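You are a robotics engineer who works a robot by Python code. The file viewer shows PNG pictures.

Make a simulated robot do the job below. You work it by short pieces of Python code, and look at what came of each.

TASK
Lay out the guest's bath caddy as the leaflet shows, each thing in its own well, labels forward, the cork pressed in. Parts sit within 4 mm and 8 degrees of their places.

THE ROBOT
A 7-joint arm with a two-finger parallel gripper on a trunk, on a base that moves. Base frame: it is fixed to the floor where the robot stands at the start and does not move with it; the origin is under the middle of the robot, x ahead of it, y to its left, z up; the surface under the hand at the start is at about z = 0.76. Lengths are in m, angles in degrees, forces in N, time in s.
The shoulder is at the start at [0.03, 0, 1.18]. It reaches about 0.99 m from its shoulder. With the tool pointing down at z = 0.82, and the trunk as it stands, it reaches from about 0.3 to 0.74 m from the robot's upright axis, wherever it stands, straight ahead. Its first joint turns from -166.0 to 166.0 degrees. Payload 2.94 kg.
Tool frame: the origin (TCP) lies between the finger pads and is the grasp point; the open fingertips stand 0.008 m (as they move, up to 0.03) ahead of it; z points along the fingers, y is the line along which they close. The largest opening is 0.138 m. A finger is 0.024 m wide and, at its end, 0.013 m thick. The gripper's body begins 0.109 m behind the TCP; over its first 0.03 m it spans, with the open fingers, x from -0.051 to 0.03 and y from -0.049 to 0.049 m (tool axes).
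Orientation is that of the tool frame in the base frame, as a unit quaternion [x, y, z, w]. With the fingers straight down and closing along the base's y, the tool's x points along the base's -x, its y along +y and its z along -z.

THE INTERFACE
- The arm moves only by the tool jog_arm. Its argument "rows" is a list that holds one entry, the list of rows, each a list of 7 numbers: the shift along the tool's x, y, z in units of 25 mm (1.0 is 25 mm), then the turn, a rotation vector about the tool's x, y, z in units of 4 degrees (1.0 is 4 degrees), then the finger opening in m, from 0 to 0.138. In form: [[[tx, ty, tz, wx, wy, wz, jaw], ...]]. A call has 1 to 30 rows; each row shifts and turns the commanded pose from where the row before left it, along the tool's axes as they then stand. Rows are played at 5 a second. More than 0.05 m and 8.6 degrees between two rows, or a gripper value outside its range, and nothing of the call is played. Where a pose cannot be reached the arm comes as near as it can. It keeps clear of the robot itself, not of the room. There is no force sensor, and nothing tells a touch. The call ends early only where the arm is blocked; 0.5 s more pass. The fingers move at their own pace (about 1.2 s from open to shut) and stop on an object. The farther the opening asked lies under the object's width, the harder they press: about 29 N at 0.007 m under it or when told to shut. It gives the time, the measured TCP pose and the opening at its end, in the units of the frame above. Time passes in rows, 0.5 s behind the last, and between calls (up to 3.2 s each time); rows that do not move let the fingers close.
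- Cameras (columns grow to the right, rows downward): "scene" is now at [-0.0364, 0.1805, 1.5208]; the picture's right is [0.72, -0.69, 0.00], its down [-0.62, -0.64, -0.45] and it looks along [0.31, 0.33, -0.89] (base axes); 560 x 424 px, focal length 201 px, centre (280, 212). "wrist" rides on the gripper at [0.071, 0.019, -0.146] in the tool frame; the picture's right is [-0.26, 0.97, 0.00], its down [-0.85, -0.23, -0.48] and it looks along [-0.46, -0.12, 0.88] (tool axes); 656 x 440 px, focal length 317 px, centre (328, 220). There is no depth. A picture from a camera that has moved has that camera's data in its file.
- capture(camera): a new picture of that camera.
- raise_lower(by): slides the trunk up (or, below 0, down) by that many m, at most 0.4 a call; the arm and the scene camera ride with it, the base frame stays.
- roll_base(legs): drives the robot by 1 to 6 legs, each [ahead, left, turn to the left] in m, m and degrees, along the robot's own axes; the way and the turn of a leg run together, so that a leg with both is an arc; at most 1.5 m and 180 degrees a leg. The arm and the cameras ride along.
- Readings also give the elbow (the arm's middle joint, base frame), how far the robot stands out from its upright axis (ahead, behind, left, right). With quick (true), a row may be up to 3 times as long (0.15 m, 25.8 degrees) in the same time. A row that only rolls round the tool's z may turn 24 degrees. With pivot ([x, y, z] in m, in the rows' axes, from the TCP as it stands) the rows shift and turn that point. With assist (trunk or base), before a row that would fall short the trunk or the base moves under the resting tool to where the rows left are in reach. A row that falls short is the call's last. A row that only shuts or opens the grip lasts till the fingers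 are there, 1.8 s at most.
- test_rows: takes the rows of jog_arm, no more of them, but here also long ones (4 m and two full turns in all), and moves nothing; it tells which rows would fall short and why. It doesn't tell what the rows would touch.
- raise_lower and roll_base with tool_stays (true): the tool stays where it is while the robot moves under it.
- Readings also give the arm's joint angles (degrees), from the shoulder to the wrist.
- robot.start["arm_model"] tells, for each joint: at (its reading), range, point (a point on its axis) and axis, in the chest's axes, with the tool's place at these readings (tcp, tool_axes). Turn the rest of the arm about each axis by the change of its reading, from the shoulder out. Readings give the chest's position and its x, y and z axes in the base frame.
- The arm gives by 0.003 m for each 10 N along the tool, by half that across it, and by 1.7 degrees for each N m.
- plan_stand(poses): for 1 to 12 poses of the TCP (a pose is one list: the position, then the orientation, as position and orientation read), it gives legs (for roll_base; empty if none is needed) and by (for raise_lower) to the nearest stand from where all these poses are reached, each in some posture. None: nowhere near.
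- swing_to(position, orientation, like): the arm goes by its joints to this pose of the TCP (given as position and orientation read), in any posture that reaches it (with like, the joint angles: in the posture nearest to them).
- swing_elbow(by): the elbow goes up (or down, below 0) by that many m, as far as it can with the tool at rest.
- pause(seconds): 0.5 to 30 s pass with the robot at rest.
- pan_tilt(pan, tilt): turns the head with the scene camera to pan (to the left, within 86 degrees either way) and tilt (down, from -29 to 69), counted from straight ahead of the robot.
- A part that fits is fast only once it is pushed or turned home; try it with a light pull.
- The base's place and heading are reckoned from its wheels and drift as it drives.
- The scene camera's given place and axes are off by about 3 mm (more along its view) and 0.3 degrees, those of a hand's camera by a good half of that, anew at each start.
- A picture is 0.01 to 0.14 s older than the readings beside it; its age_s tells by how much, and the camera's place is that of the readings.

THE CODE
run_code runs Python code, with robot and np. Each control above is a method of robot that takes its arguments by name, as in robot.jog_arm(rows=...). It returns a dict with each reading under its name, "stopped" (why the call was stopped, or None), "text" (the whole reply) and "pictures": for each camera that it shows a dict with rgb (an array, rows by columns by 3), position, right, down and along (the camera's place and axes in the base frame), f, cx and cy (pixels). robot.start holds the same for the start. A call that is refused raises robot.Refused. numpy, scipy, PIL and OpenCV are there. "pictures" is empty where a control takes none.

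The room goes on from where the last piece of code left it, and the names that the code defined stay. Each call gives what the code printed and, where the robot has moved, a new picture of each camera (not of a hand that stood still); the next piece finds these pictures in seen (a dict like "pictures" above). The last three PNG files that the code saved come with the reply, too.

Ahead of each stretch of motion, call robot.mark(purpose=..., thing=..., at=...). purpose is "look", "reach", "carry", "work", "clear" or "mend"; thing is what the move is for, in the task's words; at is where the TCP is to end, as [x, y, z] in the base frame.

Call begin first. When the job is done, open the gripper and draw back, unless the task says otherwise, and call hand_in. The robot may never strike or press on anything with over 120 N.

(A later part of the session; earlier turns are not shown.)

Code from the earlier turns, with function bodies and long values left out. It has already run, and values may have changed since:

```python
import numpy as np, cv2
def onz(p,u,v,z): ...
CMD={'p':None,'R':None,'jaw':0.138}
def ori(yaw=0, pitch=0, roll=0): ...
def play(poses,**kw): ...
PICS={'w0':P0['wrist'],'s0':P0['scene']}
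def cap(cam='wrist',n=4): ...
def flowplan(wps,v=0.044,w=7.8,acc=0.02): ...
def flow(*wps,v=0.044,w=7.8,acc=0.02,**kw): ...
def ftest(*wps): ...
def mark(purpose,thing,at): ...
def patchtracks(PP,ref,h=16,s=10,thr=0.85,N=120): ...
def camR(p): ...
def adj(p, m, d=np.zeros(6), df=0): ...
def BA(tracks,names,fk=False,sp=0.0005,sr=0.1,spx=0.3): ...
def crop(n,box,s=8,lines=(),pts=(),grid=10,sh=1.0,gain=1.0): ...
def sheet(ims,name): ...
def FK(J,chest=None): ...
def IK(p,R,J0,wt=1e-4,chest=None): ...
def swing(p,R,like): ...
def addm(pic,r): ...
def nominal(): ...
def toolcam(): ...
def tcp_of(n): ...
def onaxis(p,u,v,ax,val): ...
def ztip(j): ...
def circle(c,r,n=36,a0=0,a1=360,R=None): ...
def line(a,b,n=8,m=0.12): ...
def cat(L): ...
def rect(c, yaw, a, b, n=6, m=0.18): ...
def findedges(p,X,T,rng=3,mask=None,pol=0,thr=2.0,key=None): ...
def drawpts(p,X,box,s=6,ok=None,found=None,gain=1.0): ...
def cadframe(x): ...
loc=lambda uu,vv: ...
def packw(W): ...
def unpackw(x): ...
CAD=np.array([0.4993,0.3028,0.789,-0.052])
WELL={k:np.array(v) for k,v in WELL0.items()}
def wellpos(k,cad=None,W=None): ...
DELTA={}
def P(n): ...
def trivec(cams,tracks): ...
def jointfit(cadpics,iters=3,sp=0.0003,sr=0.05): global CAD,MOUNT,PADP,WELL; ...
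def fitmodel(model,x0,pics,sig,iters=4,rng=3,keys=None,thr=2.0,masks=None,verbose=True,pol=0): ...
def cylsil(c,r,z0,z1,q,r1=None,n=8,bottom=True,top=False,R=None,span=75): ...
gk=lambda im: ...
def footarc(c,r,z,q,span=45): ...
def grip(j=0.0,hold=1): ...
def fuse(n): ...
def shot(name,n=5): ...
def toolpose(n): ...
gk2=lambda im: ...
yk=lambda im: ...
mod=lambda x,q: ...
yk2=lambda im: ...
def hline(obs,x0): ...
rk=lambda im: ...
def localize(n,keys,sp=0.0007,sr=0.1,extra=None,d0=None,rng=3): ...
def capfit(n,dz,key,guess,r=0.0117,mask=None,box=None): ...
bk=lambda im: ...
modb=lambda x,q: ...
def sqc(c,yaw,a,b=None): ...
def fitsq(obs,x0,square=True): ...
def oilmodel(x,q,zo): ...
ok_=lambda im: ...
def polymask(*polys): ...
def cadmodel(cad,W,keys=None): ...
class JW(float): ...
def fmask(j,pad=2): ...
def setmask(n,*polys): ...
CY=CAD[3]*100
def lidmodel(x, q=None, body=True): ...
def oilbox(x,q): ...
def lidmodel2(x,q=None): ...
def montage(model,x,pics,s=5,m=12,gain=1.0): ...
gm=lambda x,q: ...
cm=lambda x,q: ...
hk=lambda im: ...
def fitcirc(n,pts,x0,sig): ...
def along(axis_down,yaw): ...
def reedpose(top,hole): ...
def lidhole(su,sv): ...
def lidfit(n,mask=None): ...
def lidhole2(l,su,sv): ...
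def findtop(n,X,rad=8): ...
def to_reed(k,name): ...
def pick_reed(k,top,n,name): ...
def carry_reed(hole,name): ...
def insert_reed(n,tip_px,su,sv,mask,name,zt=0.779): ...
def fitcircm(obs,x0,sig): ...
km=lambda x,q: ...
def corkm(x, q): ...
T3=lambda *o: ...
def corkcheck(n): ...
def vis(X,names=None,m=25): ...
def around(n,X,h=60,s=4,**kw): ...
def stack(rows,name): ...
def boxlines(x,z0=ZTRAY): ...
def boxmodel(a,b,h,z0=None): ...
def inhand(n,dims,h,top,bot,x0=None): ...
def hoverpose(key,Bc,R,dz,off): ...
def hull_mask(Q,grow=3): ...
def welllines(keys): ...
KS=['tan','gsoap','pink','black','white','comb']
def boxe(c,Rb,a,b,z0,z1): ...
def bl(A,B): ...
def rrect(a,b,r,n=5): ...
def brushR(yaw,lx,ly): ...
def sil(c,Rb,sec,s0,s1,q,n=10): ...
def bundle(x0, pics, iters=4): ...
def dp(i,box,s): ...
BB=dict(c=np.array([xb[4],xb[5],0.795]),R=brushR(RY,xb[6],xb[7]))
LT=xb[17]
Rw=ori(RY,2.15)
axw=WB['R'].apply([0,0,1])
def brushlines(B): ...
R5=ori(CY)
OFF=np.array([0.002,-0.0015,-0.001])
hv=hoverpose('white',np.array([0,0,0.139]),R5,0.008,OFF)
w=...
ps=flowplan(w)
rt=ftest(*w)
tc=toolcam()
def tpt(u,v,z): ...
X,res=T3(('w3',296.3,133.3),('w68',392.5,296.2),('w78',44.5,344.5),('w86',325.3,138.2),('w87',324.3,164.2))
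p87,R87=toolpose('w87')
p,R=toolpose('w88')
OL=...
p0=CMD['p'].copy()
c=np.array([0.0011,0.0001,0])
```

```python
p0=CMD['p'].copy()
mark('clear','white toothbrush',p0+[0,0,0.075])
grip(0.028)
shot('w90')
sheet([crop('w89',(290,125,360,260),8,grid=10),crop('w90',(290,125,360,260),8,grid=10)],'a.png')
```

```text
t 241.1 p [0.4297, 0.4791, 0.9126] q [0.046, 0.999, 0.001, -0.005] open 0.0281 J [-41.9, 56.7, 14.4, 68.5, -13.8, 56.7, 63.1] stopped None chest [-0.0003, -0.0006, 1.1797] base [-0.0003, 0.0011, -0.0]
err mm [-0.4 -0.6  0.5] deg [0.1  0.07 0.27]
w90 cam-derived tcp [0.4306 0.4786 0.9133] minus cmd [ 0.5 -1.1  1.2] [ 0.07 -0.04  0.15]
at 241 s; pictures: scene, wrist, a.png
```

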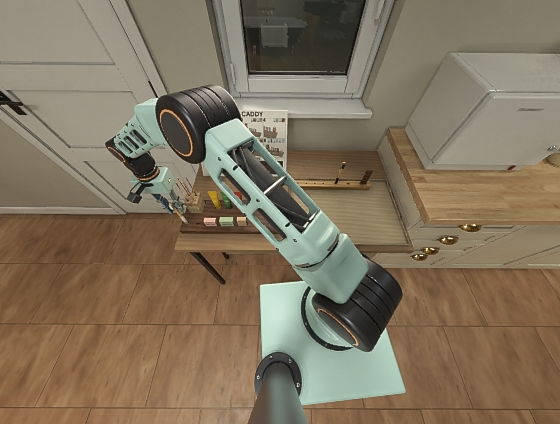

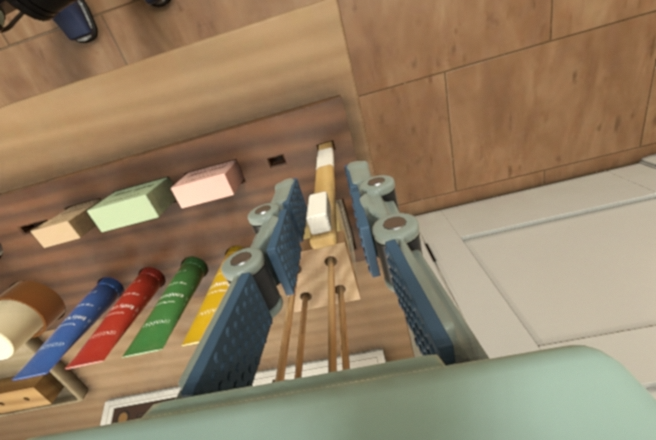

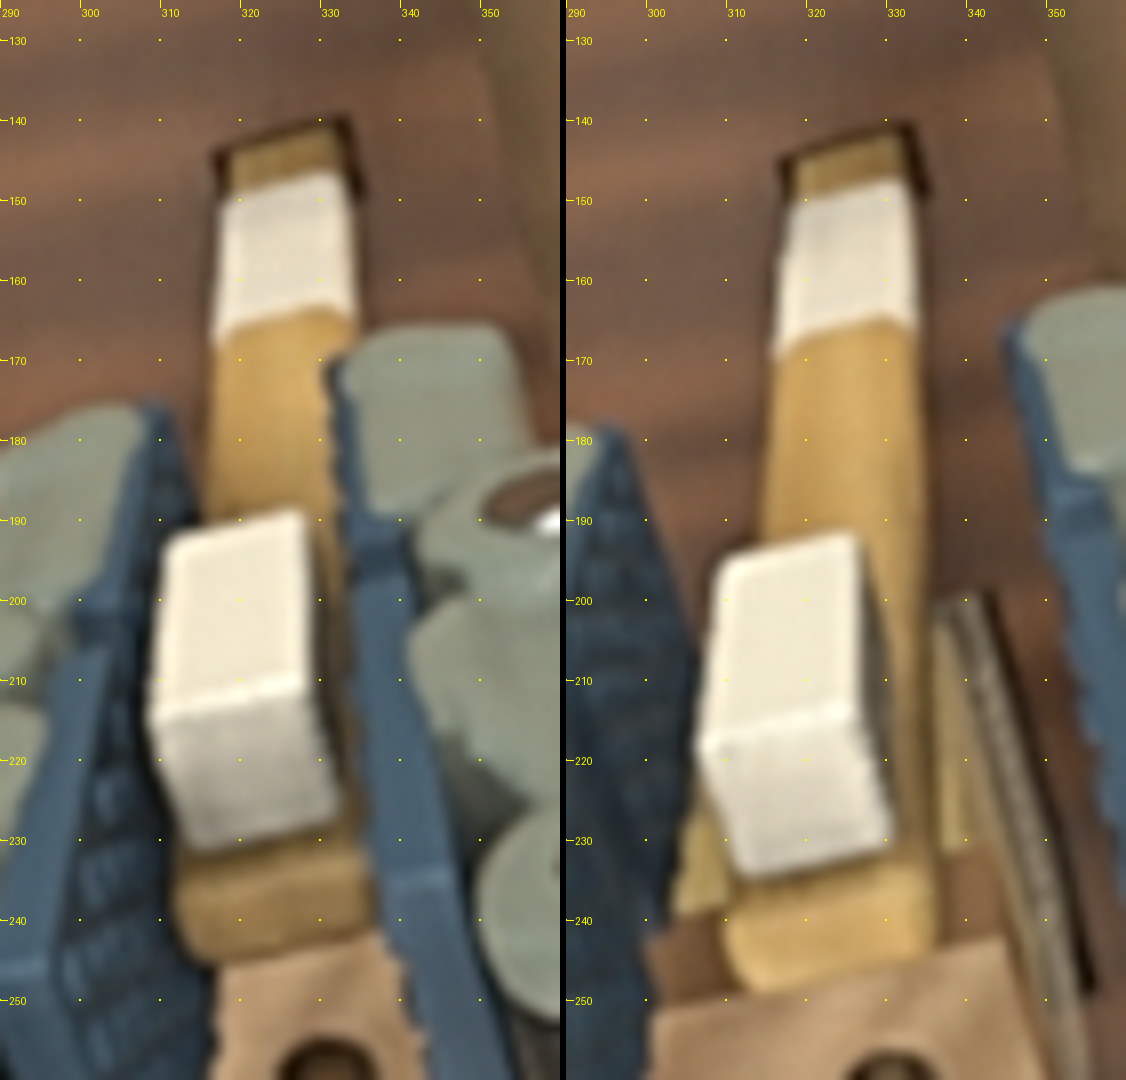

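```python
p0=CMD['p'].copy()
axb=BB['R'].apply([0,0,1]);gb=BB['c']+axb*(LT-0.030)
pre=gb+axb*0.072-np.array([0.0022,-0.0012,-0.0015])
w=[dict(p=p0+[0,0,0.072],r=0.006,v=0.03),dict(p=[0.432,0.42,1.0],r=0.02),dict(p=[0.46,0.22,1.005],j=0.030,r=0.1),dict(p=pre+[-0.008,0.025,0.014],R=Rw,r=0.02),dict(p=pre)]
ps=flowplan(w)
for q in ps[:8]: print(np.round(q[0],3))
rt=ftest(*w)
if 'every row is in reach' in rt['text']:
    mark('reach','black toothbrush',gb)
    play(ps);shot('w91')
    sheet([crop('w91',(160,60,420,320),4,lines=brushlines(BB),grid=20)],'a.png')
    s=cap('scene',8);PICS['s8']=s;sheet([crop(s,(160,165,300,245),12,grid=0)],'b.png')
```

```text
[0.43  0.48  0.925]
[0.43  0.48  0.952]
[0.43  0.479 0.982]
[0.431 0.444 0.994]
[0.434 0.402 1.   ]
[0.44  0.36  1.002]
[0.446 0.317 1.003]
[0.453 0.275 1.003]
21 rows: every row is in reach
t 245.8 p [0.5821, -0.1939, 0.9804] q [0.049, 0.999, 0.001, 0.016] open 0.0297 J [26.4, 43.1, 10.6, 81.6, -8.3, 54.3, -8.4] stopped None chest [-0.0003, -0.0005, 1.1794] base [-0.0003, 0.0011, -0.0]
err mm [ 1.9 -1.  -0.3] deg [0.24 0.3  0.29]
w91 cam-derived tcp [ 0.5826 -0.1934  0.981 ] minus cmd [ 2.4 -0.5  0.3] [0.12 0.41 0.3 ]
at 246 s; pictures: scene, wrist, a.png, b.png
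```

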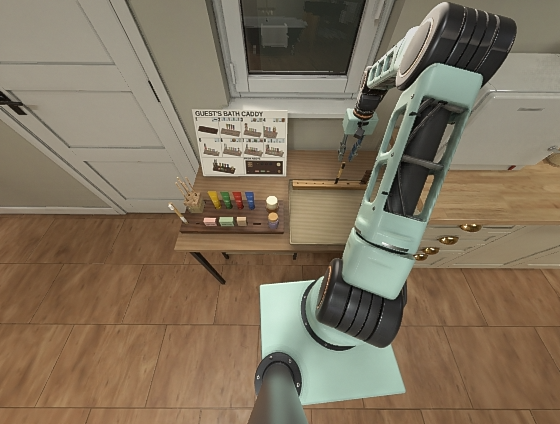

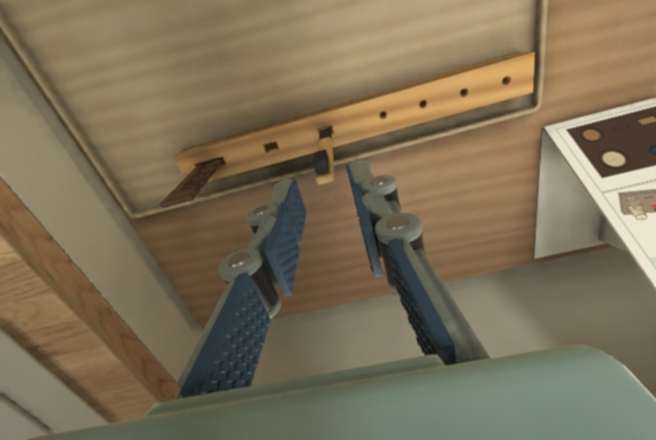

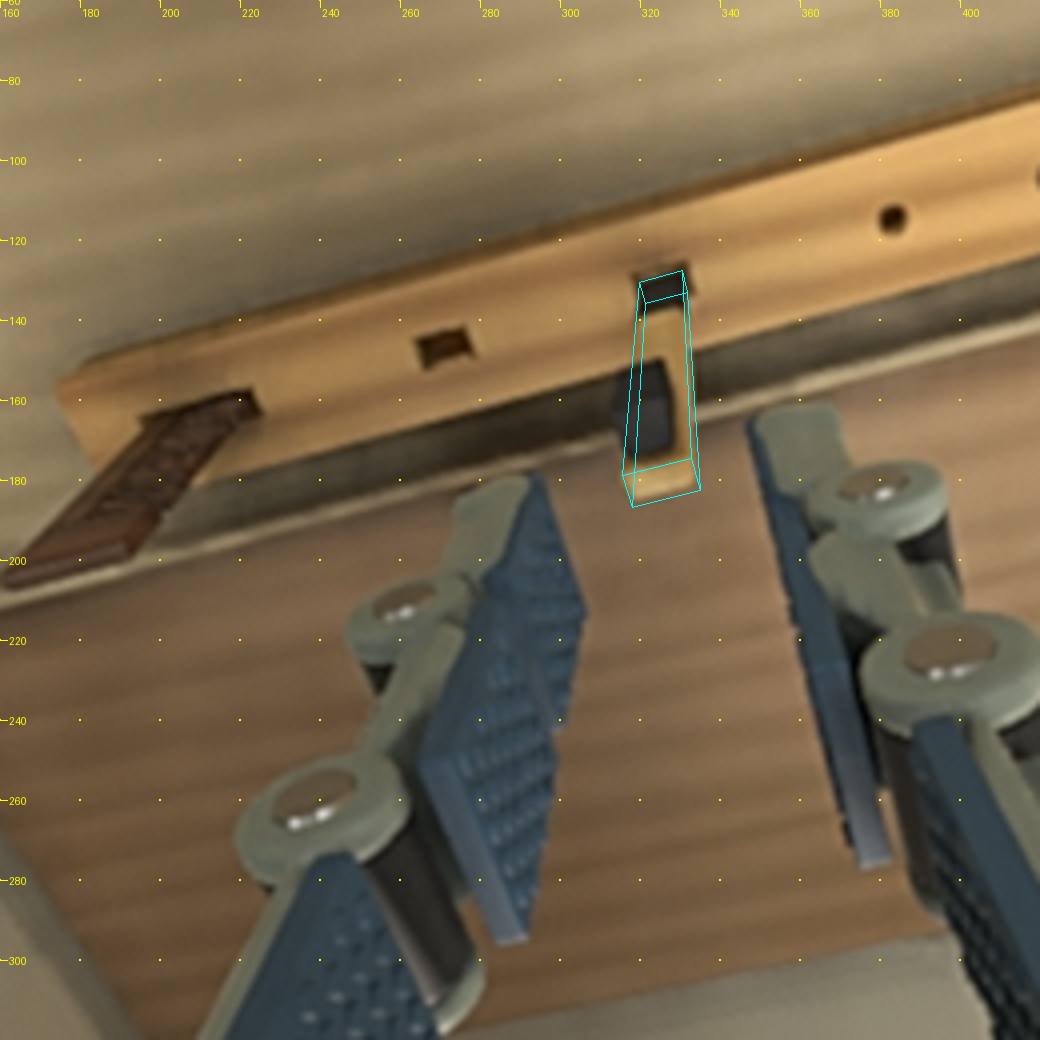

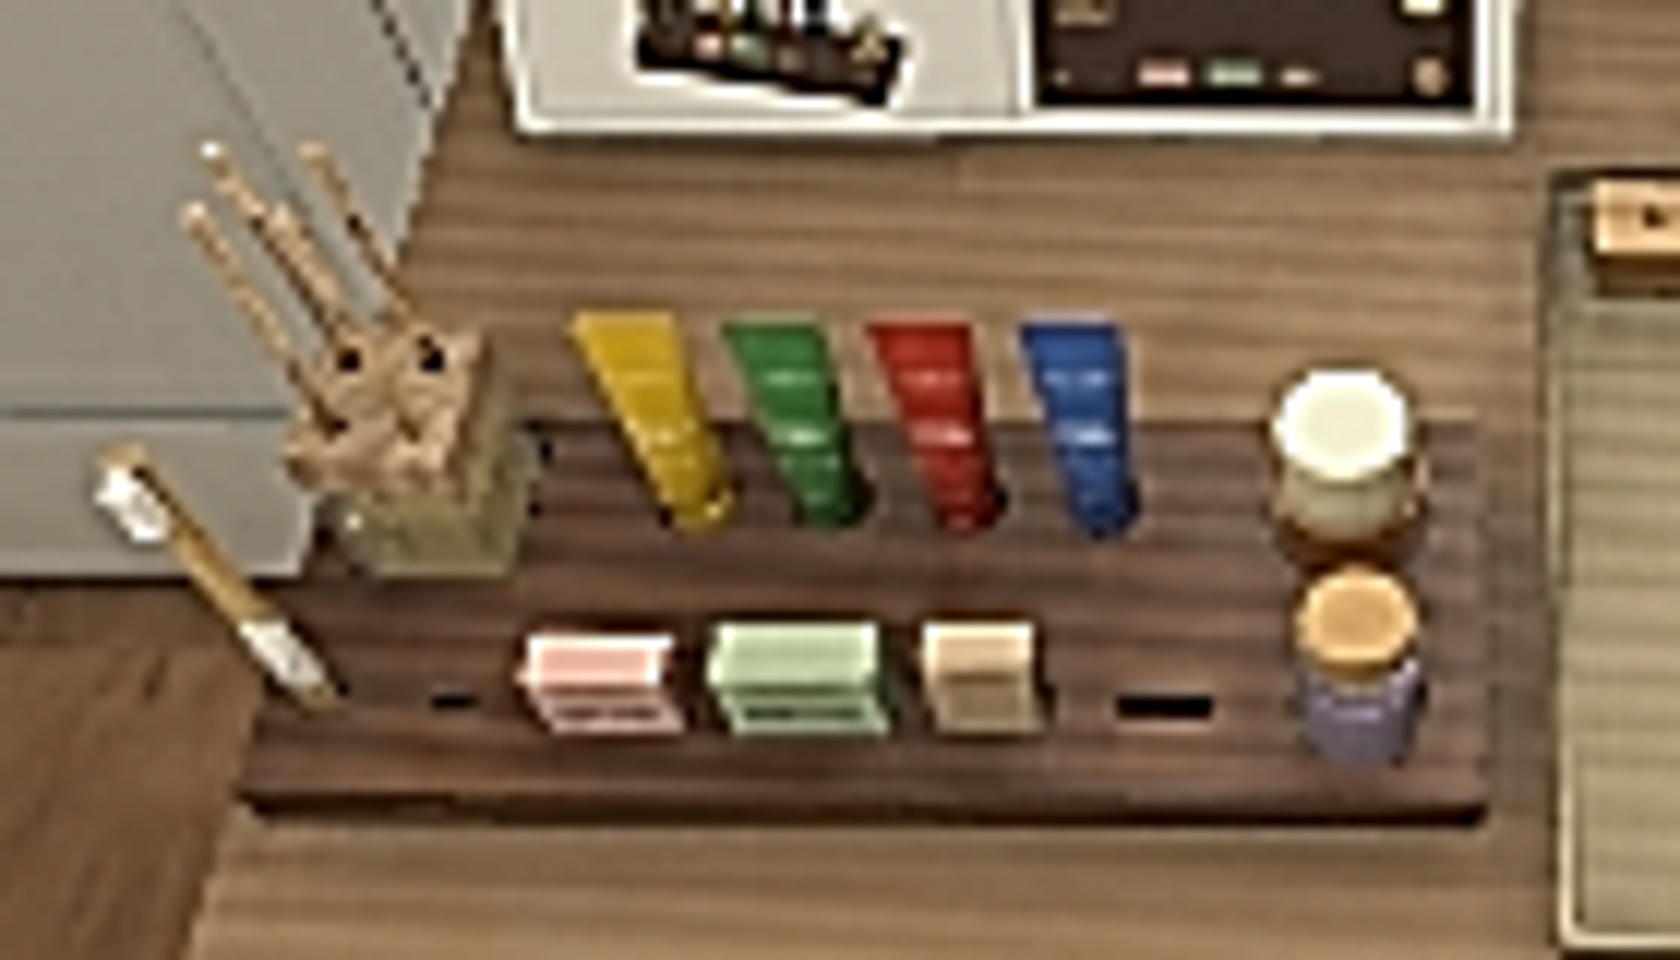

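```python
off=toolpose('w91')[0]-CMD['p'];print(off)
tgt=gb-off+np.array([-0.0005,0.0002,0.0005])
flow(dict(p=tgt+axb*0.05,r=0.005,v=0.02),dict(p=tgt,v=0.024))
r=grip(0.0)
shot('w92')
sheet([crop('w92',(270,110,390,300),6,lines=brushlines(BB),grid=10),crop('w92',(270,110,390,300),6,grid=10,gain=1.3)],'a.png')
print(toolpose('w92')[0],gb)
```

```text
[ 0.0013 -0.0004 -0.    ]
t 247.3 p [0.5842, -0.1935, 0.9078] q [0.049, 0.999, 0.0, 0.016] open 0.0297 J [25.5, 49.9, 9.3, 82.3, -9.2, 46.7, -7.8] stopped None chest [-0.0002, -0.0005, 1.1794] base [-0.0003, 0.0011, -0.0]
err mm [1.  0.3 0. ] deg [0.12 0.31 0.29]
t 248.0 p [0.5841, -0.1937, 0.9079] q [0.049, 0.999, 0.0, 0.016] open 0.0118 J [25.5, 49.9, 9.3, 82.4, -9.2, 46.7, -7.8] stopped None chest [-0.0002, -0.0005, 1.1794] base [-0.0003, 0.0011, -0.0]
err mm [0.9 0.1 0.1] deg [0.12 0.31 0.29]
w92 cam-derived tcp [ 0.5838 -0.1946  0.9078] minus cmd [ 0.6 -0.7 -0. ] [-0.05  0.17  0.37]
[ 0.5837 -0.194   0.9078] [ 0.585  -0.1945  0.9073]
at 248 s; pictures: scene, wrist, a.png
```

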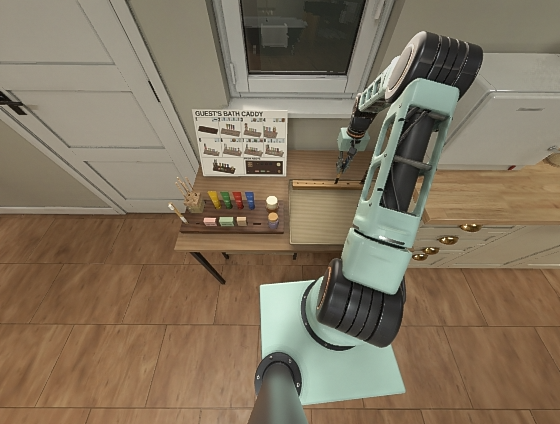

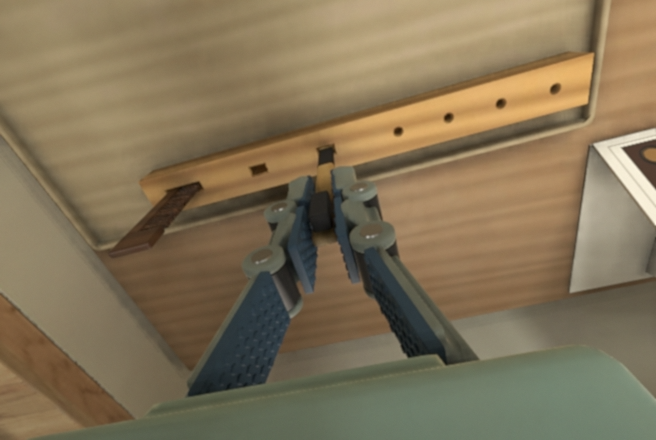

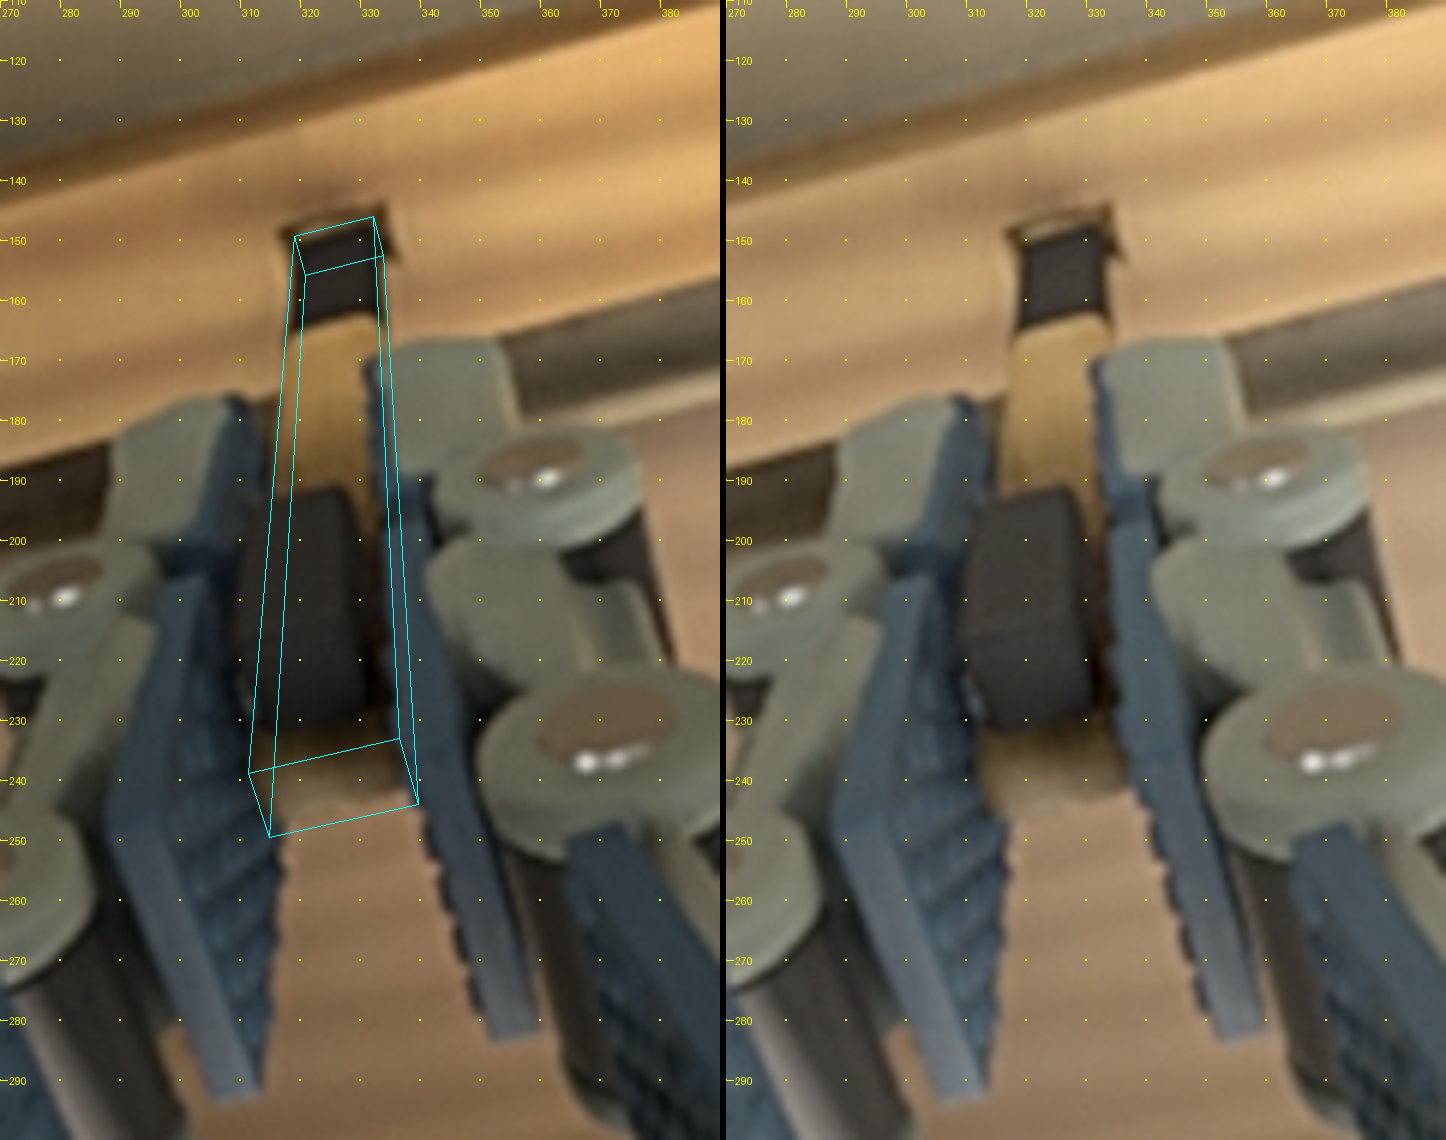

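```python
OFF=np.array([0.0008,-0.0013,-0.001])
hv=hoverpose('black',np.array([0,-0.0004,0.140]),R5,0.007,OFF);print(hv)
mark('carry','black toothbrush',hv-[0,0,0.0205])
p0=CMD['p'].copy()
w=[dict(p=p0+axb*0.036,r=0.002,v=0.014),dict(p=p0+axb*0.06,r=0.015,v=0.03),dict(p=[0.51,-0.13,1.005],r=0.05),dict(p=[0.425,0.07,1.015],R=R5,r=0.1),dict(p=[0.416,0.32,1.008],r=0.06),dict(p=hv+[0,0,0.055],r=0.025),dict(p=hv,v=0.02)]
ps=flowplan(w)
for q in ps: print(np.round(q[0],3))
rt=ftest(*w)
if 'every row is in reach' in rt['text']:
    play(ps);shot('w93')
    localize('w93',['white','outline'],sp=0.0015,sr=0.15,extra=polymask([(0,175),(300,140),(300,440),(0,440)])|polymask([(300,160),(400,150),(400,440),(250,440)]),rng=3,d0=DELTA['w88'])
    sheet([crop('w93',(220,60,480,280),3.6,lines=welllines(KS)+[OL],grid=20),crop('w93',(295,115,385,195),11,lines=welllines(KS),grid=10)],'a.png')
    sheet([crop('w93',(290,115,360,195),12,grid=10),crop('w93',(290,170,360,260),10,grid=10,gain=1.5)],'b.png')
```

```text
[0.4261 0.4351 0.9346]
[ 0.583 -0.194  0.919]
[ 0.582 -0.194  0.933]
[ 0.582 -0.194  0.947]
[ 0.574 -0.188  0.971]
[ 0.546 -0.162  0.986]
[ 0.517 -0.131  1.   ]
[ 0.495 -0.094  1.007]
[ 0.478 -0.054  1.009]
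[ 0.461 -0.014  1.011]
[0.446 0.028 1.012]
[0.434 0.07  1.013]
[0.426 0.113 1.013]
[0.422 0.157 1.013]
[0.42  0.201 1.011]
[0.419 0.245 1.01 ]
[0.418 0.288 1.008]
[0.418 0.332 1.005]
[0.421 0.375 0.999]
[0.424 0.411 0.994]
[0.426 0.431 0.982]
[0.426 0.435 0.962]
[0.426 0.435 0.944]
[0.426 0.435 0.935]
23 rows: every row is in reach
t 253.1 p [0.4281, 0.4342, 0.9351] q [0.046, 0.999, 0.001, -0.001] open 0.0118 J [-36.0, 49.5, 18.3, 79.7, -17.1, 53.5, 63.8] stopped None chest [-0.0003, -0.0005, 1.18] base [-0.0003, 0.0011, -0.0]
err mm [ 2.  -0.9  0.5] deg [ 0.12  0.11 -0.03]
w93 cam-derived tcp [0.427  0.4346 0.936 ] minus cmd [ 0.9 -0.5  1.4] [ 0.11  0.15 -0.06]
w93 delta [-0.33 -1.6  -0.58] [-0.06  0.02  0.11] n 55 med px 0.34
at 253 s; pictures: scene, wrist, a.png, b.png
```

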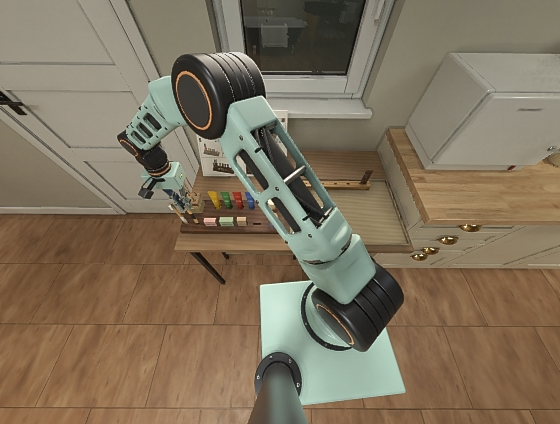

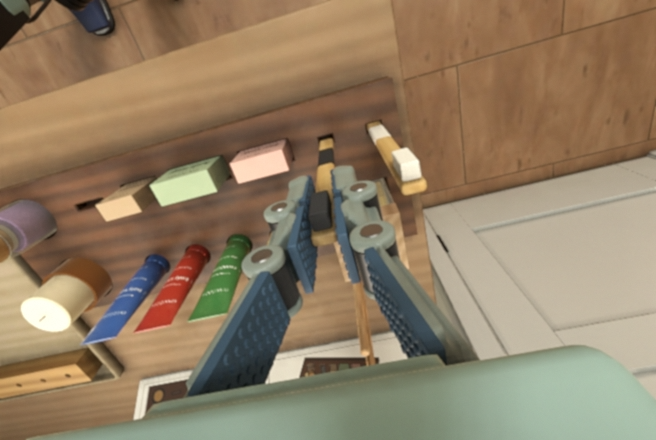

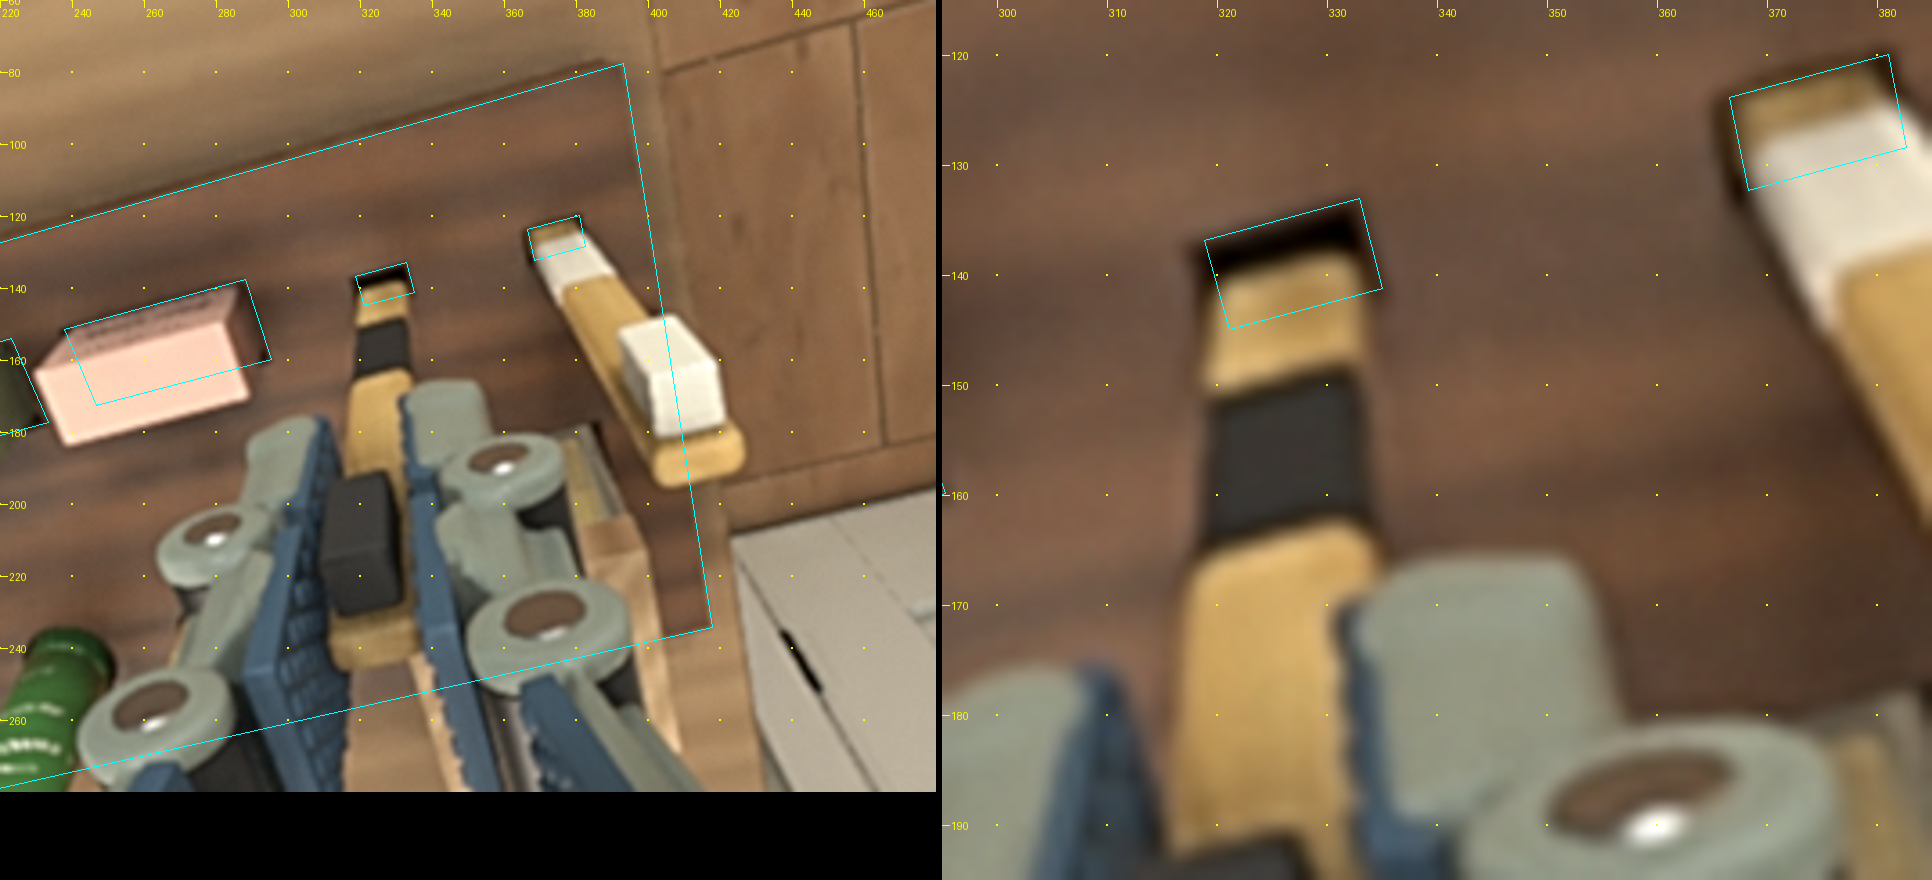

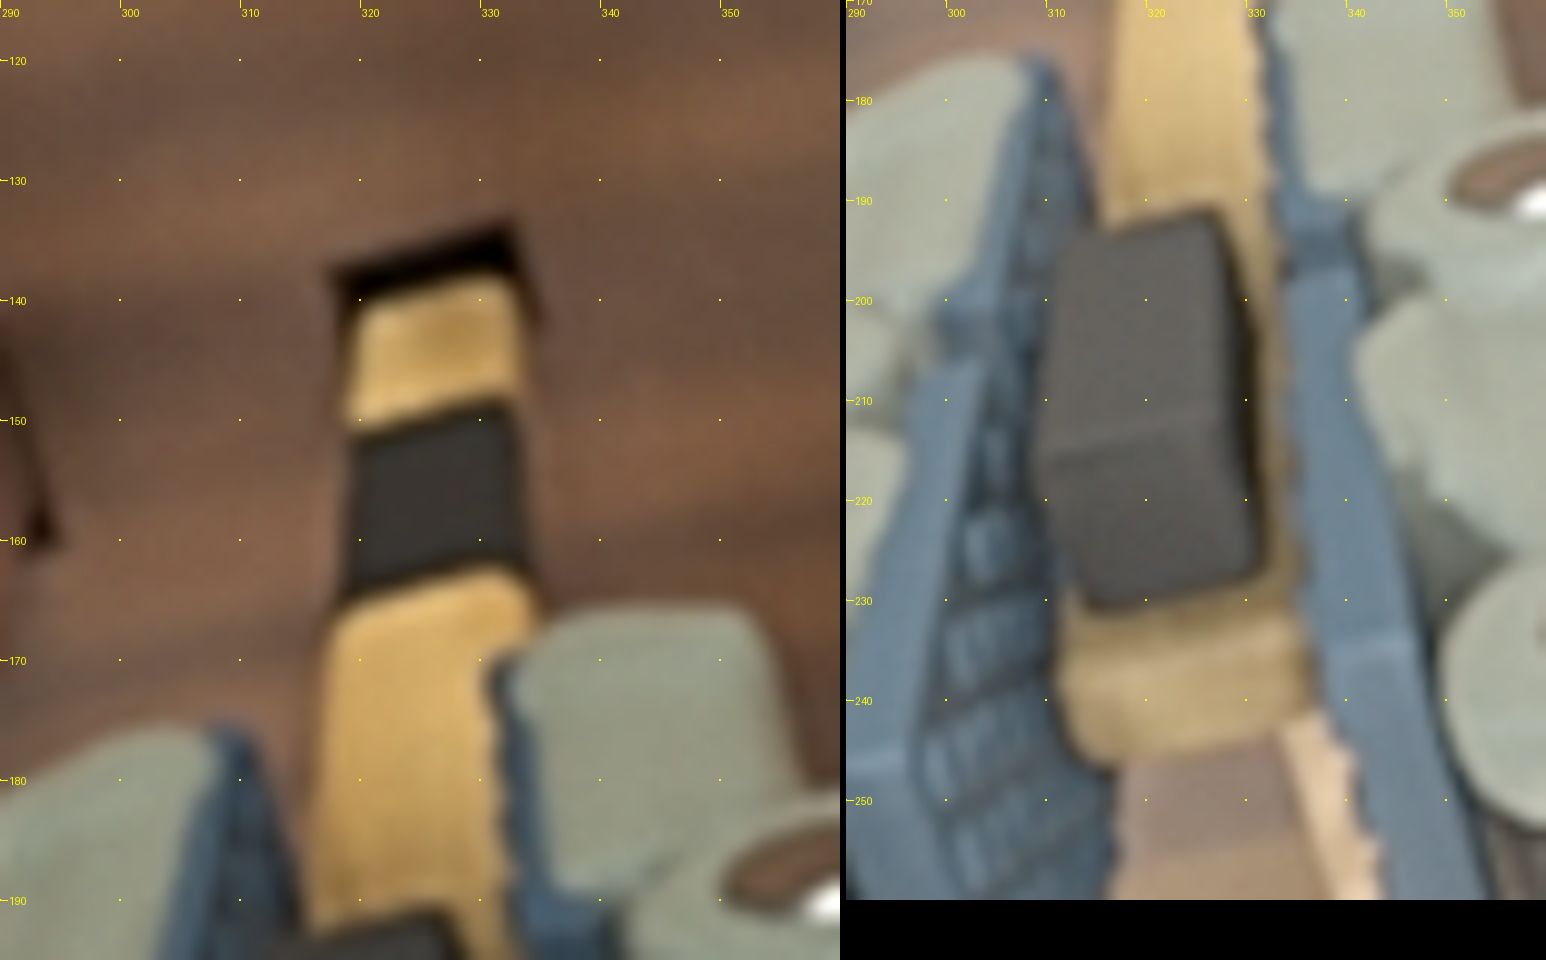

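```python
p,R=toolpose('w93')
wt=onz(P('w93'),414.3,188.3,0.9435);print('white top - slot',np.round((wt-wellpos('white'))*1e3,1),'in tool',np.round(R.inv().apply(wt-p)*1e3,1))
ft=onaxis(tc,326,139.0,2,0.1405)-np.array([0.0029,0,0]);print(np.round(ft*1e3,2),'foot - well',np.round((R.apply(ft)+p-wellpos('black'))*1e3,2))
p0=CMD['p'].copy();c=np.array([-0.0005,-0.0006,0])
flow(dict(p=p0+c+[0,0,-0.002],r=0.001,v=0.003),dict(p=p0+c+[0,0,-0.015],r=0.001,v=0.005),dict(p=p0+c+[0,0,-0.0212],R=ori(CY,-0.5),v=0.004))
shot('w94')
sheet([crop('w94',(255,105,445,245),6,lines=welllines(KS)+[OL],grid=10),crop('w94',(290,125,360,260),7,grid=10)],'a.png')
```

```text
white top - slot [ -4.1  -0.9 156.9] in tool [ 3.7 44.  -8.9]
[ -1.48  -0.1  140.5 ] foot - well [ 0.85 -0.43  7.47]
t 254.4 p [0.4261, 0.4334, 0.914] q [0.046, 0.999, 0.001, -0.006] open 0.0118 J [-36.0, 51.7, 18.0, 79.5, -17.2, 51.9, 63.6] stopped None chest [-0.0001, -0.0005, 1.18] base [-0.0003, 0.0011, -0.0]
err mm [ 0.5 -1.1  0.6] deg [ 0.1   0.18 -0.03]
w94 cam-derived tcp [0.4262 0.433  0.9148] minus cmd [ 0.6 -1.5  1.4] [ 0.1   0.21 -0.07]
at 254 s; pictures: scene, wrist, a.png
```

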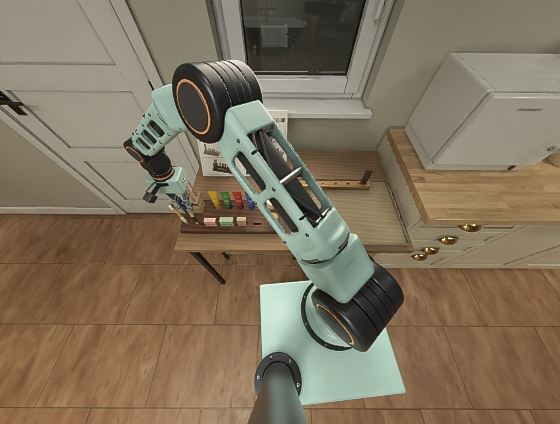

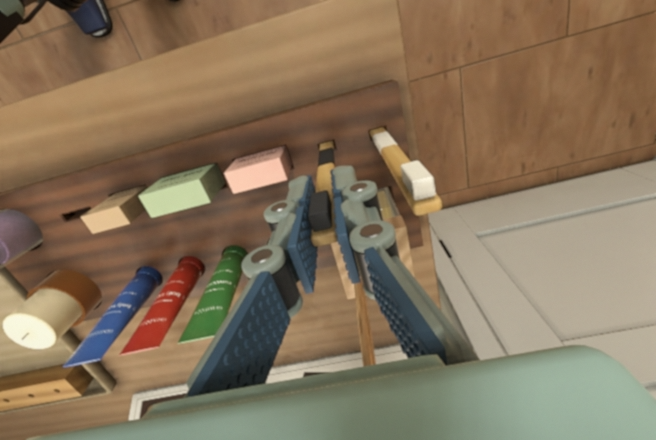

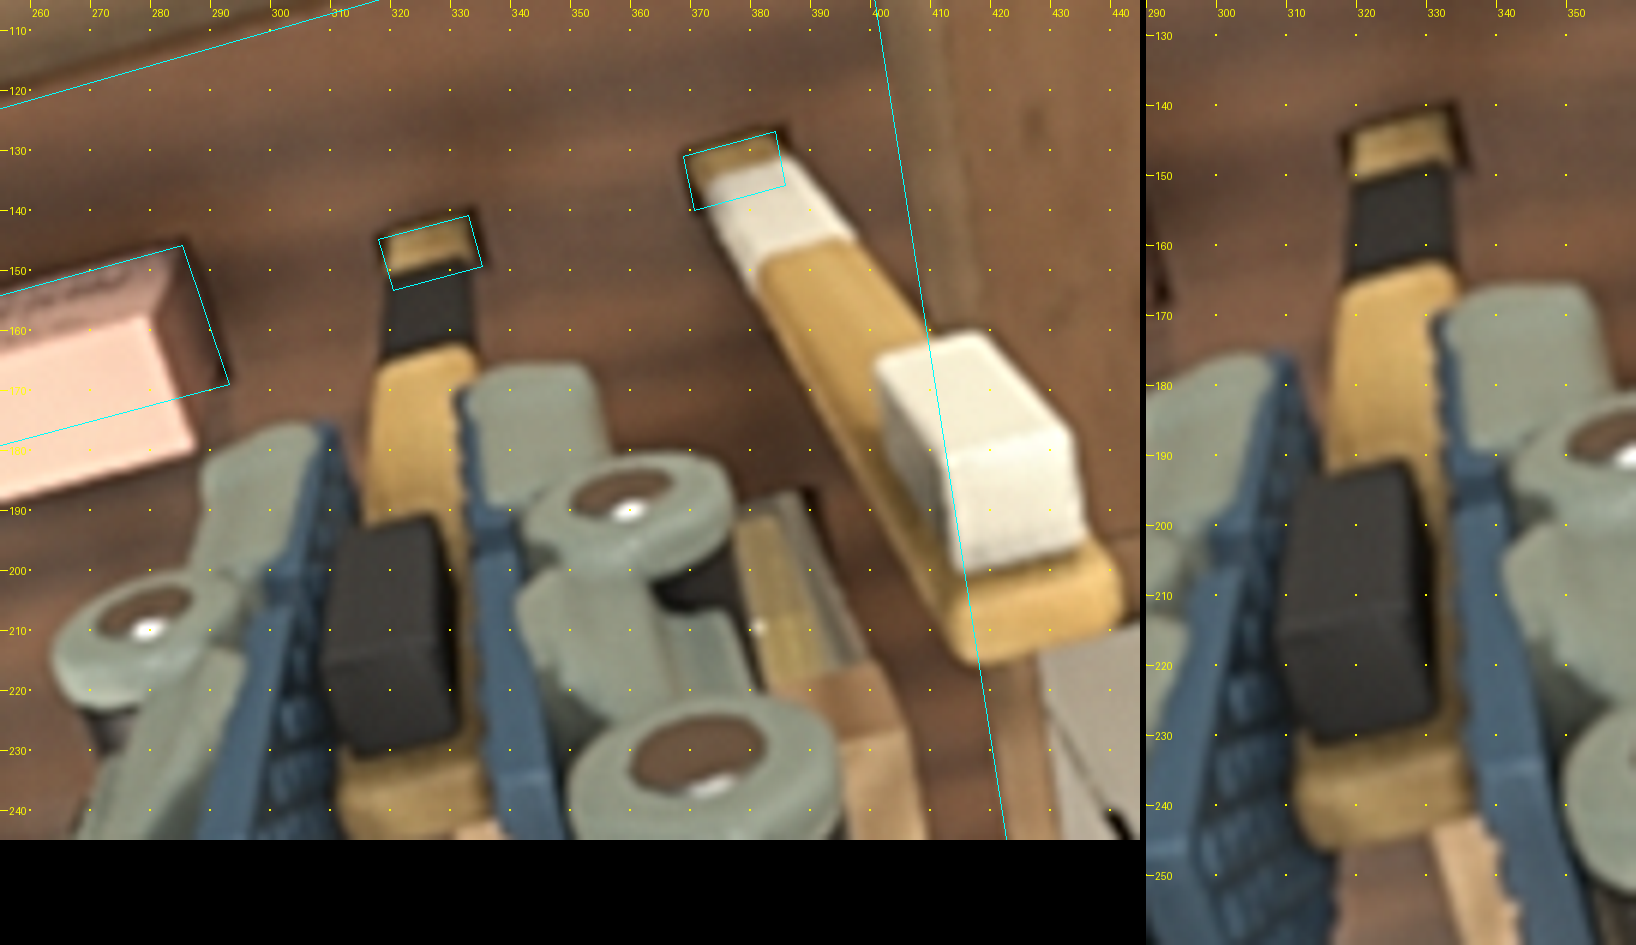

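```python
p0=CMD['p'].copy()
flow(dict(p=p0+[-0.0001,0,-0.0007],R=ori(CY,-0.95),v=0.002))
shot('w95')
mark('clear','black toothbrush',p0+[0,0,0.075])
grip(0.022)
shot('w96')
sheet([crop(n,(290,120,450,260),4,grid=10) for n in ('w94','w95','w96')],'a.png')
```

```text
t 255.1 p [0.4265, 0.4333, 0.914] q [0.046, 0.999, 0.001, -0.009] open 0.0118 J [-35.8, 51.9, 18.2, 79.1, -16.9, 52.2, 63.2] stopped None chest [-0.0002, -0.0007, 1.1801] base [-0.0003, 0.0011, -0.0]
err mm [ 1.  -1.2  1.3] deg [ 0.07  0.08 -0.03]
w95 cam-derived tcp [0.4271 0.433  0.9163] minus cmd [ 1.5 -1.5  3.6] [ 0.04  0.03 -0.04]
t 255.7 p [0.4256, 0.4337, 0.9131] q [0.047, 0.999, 0.001, -0.009] open 0.022 J [-35.9, 51.8, 18.1, 79.5, -17.0, 51.9, 63.4] stopped None chest [-0.0002, -0.0005, 1.18] base [-0.0003, 0.0011, -0.0]
err mm [ 0.1 -0.8  0.4] deg [ 0.07  0.08 -0.14]
w96 cam-derived tcp [0.4252 0.4335 0.9131] minus cmd [-0.4 -1.   0.4] [ 0.05  0.1  -0.09]
at 256 s; pictures: scene, wrist, a.png
```

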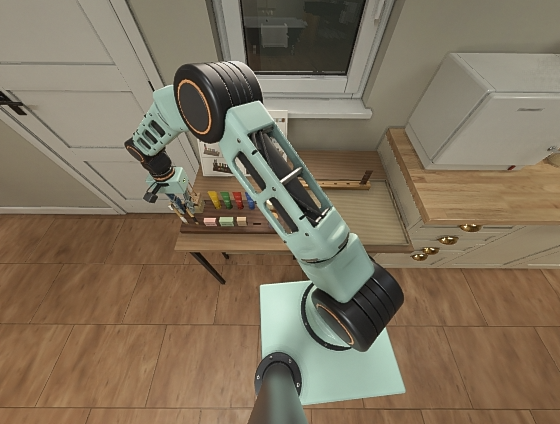

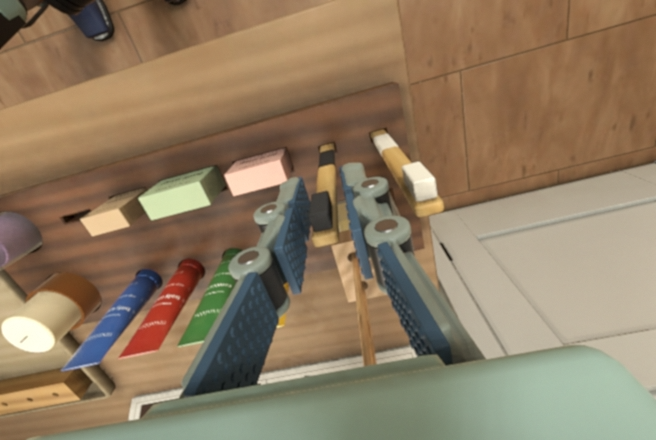

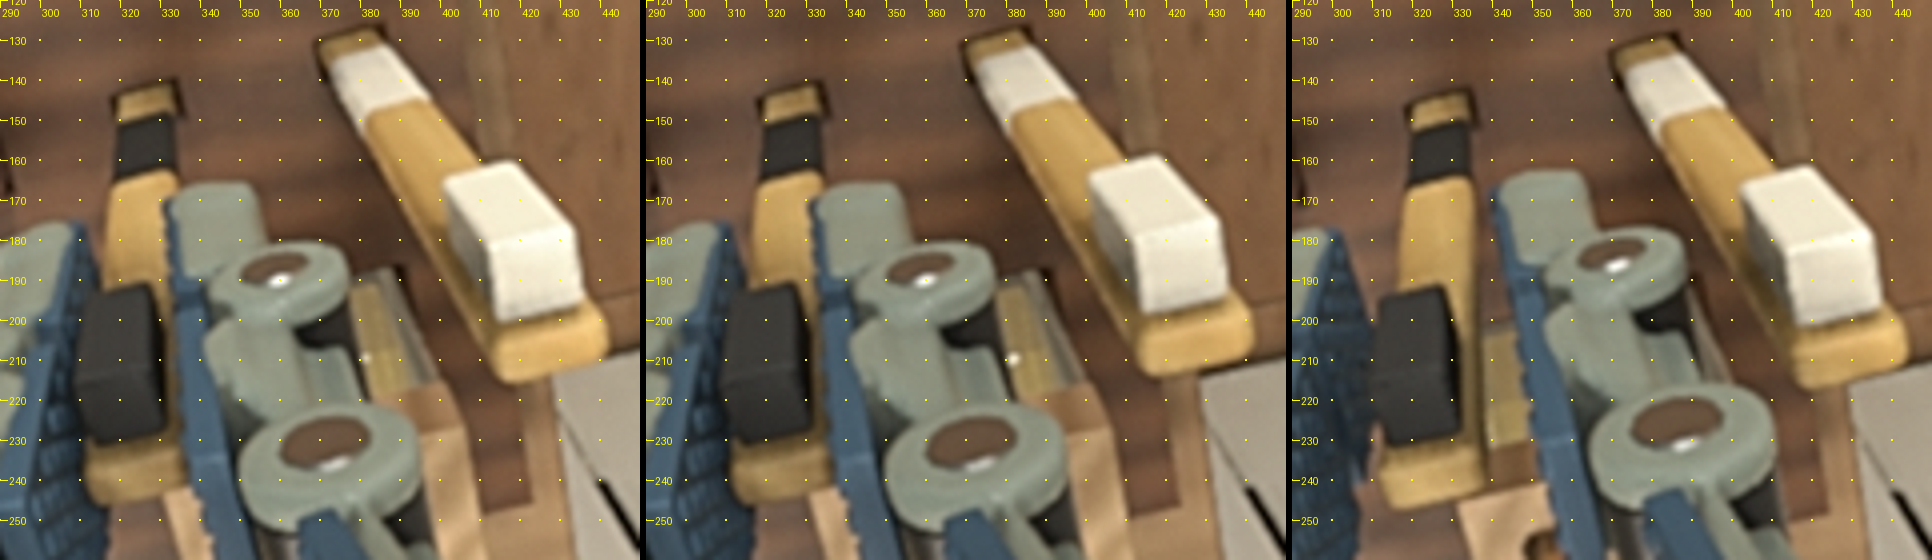

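```python
cx=[0.578,-0.3236,0.8867,-6.0,0.029,0.004]
X=(0.578,-0.324,0.86)
stack([[around(n,X,45,7,grid=10,lines=boxlines(np.array(cx),0.795),gain=1.4) for n in ('w86','w87','w91')],[around(n,X,45,7,grid=10,lines=boxlines(np.array(cx),0.795),gain=1.4) for n in ('w92','w58','w10')]],'a.png')
```

```text
at 256 s; pictures: a.png
```

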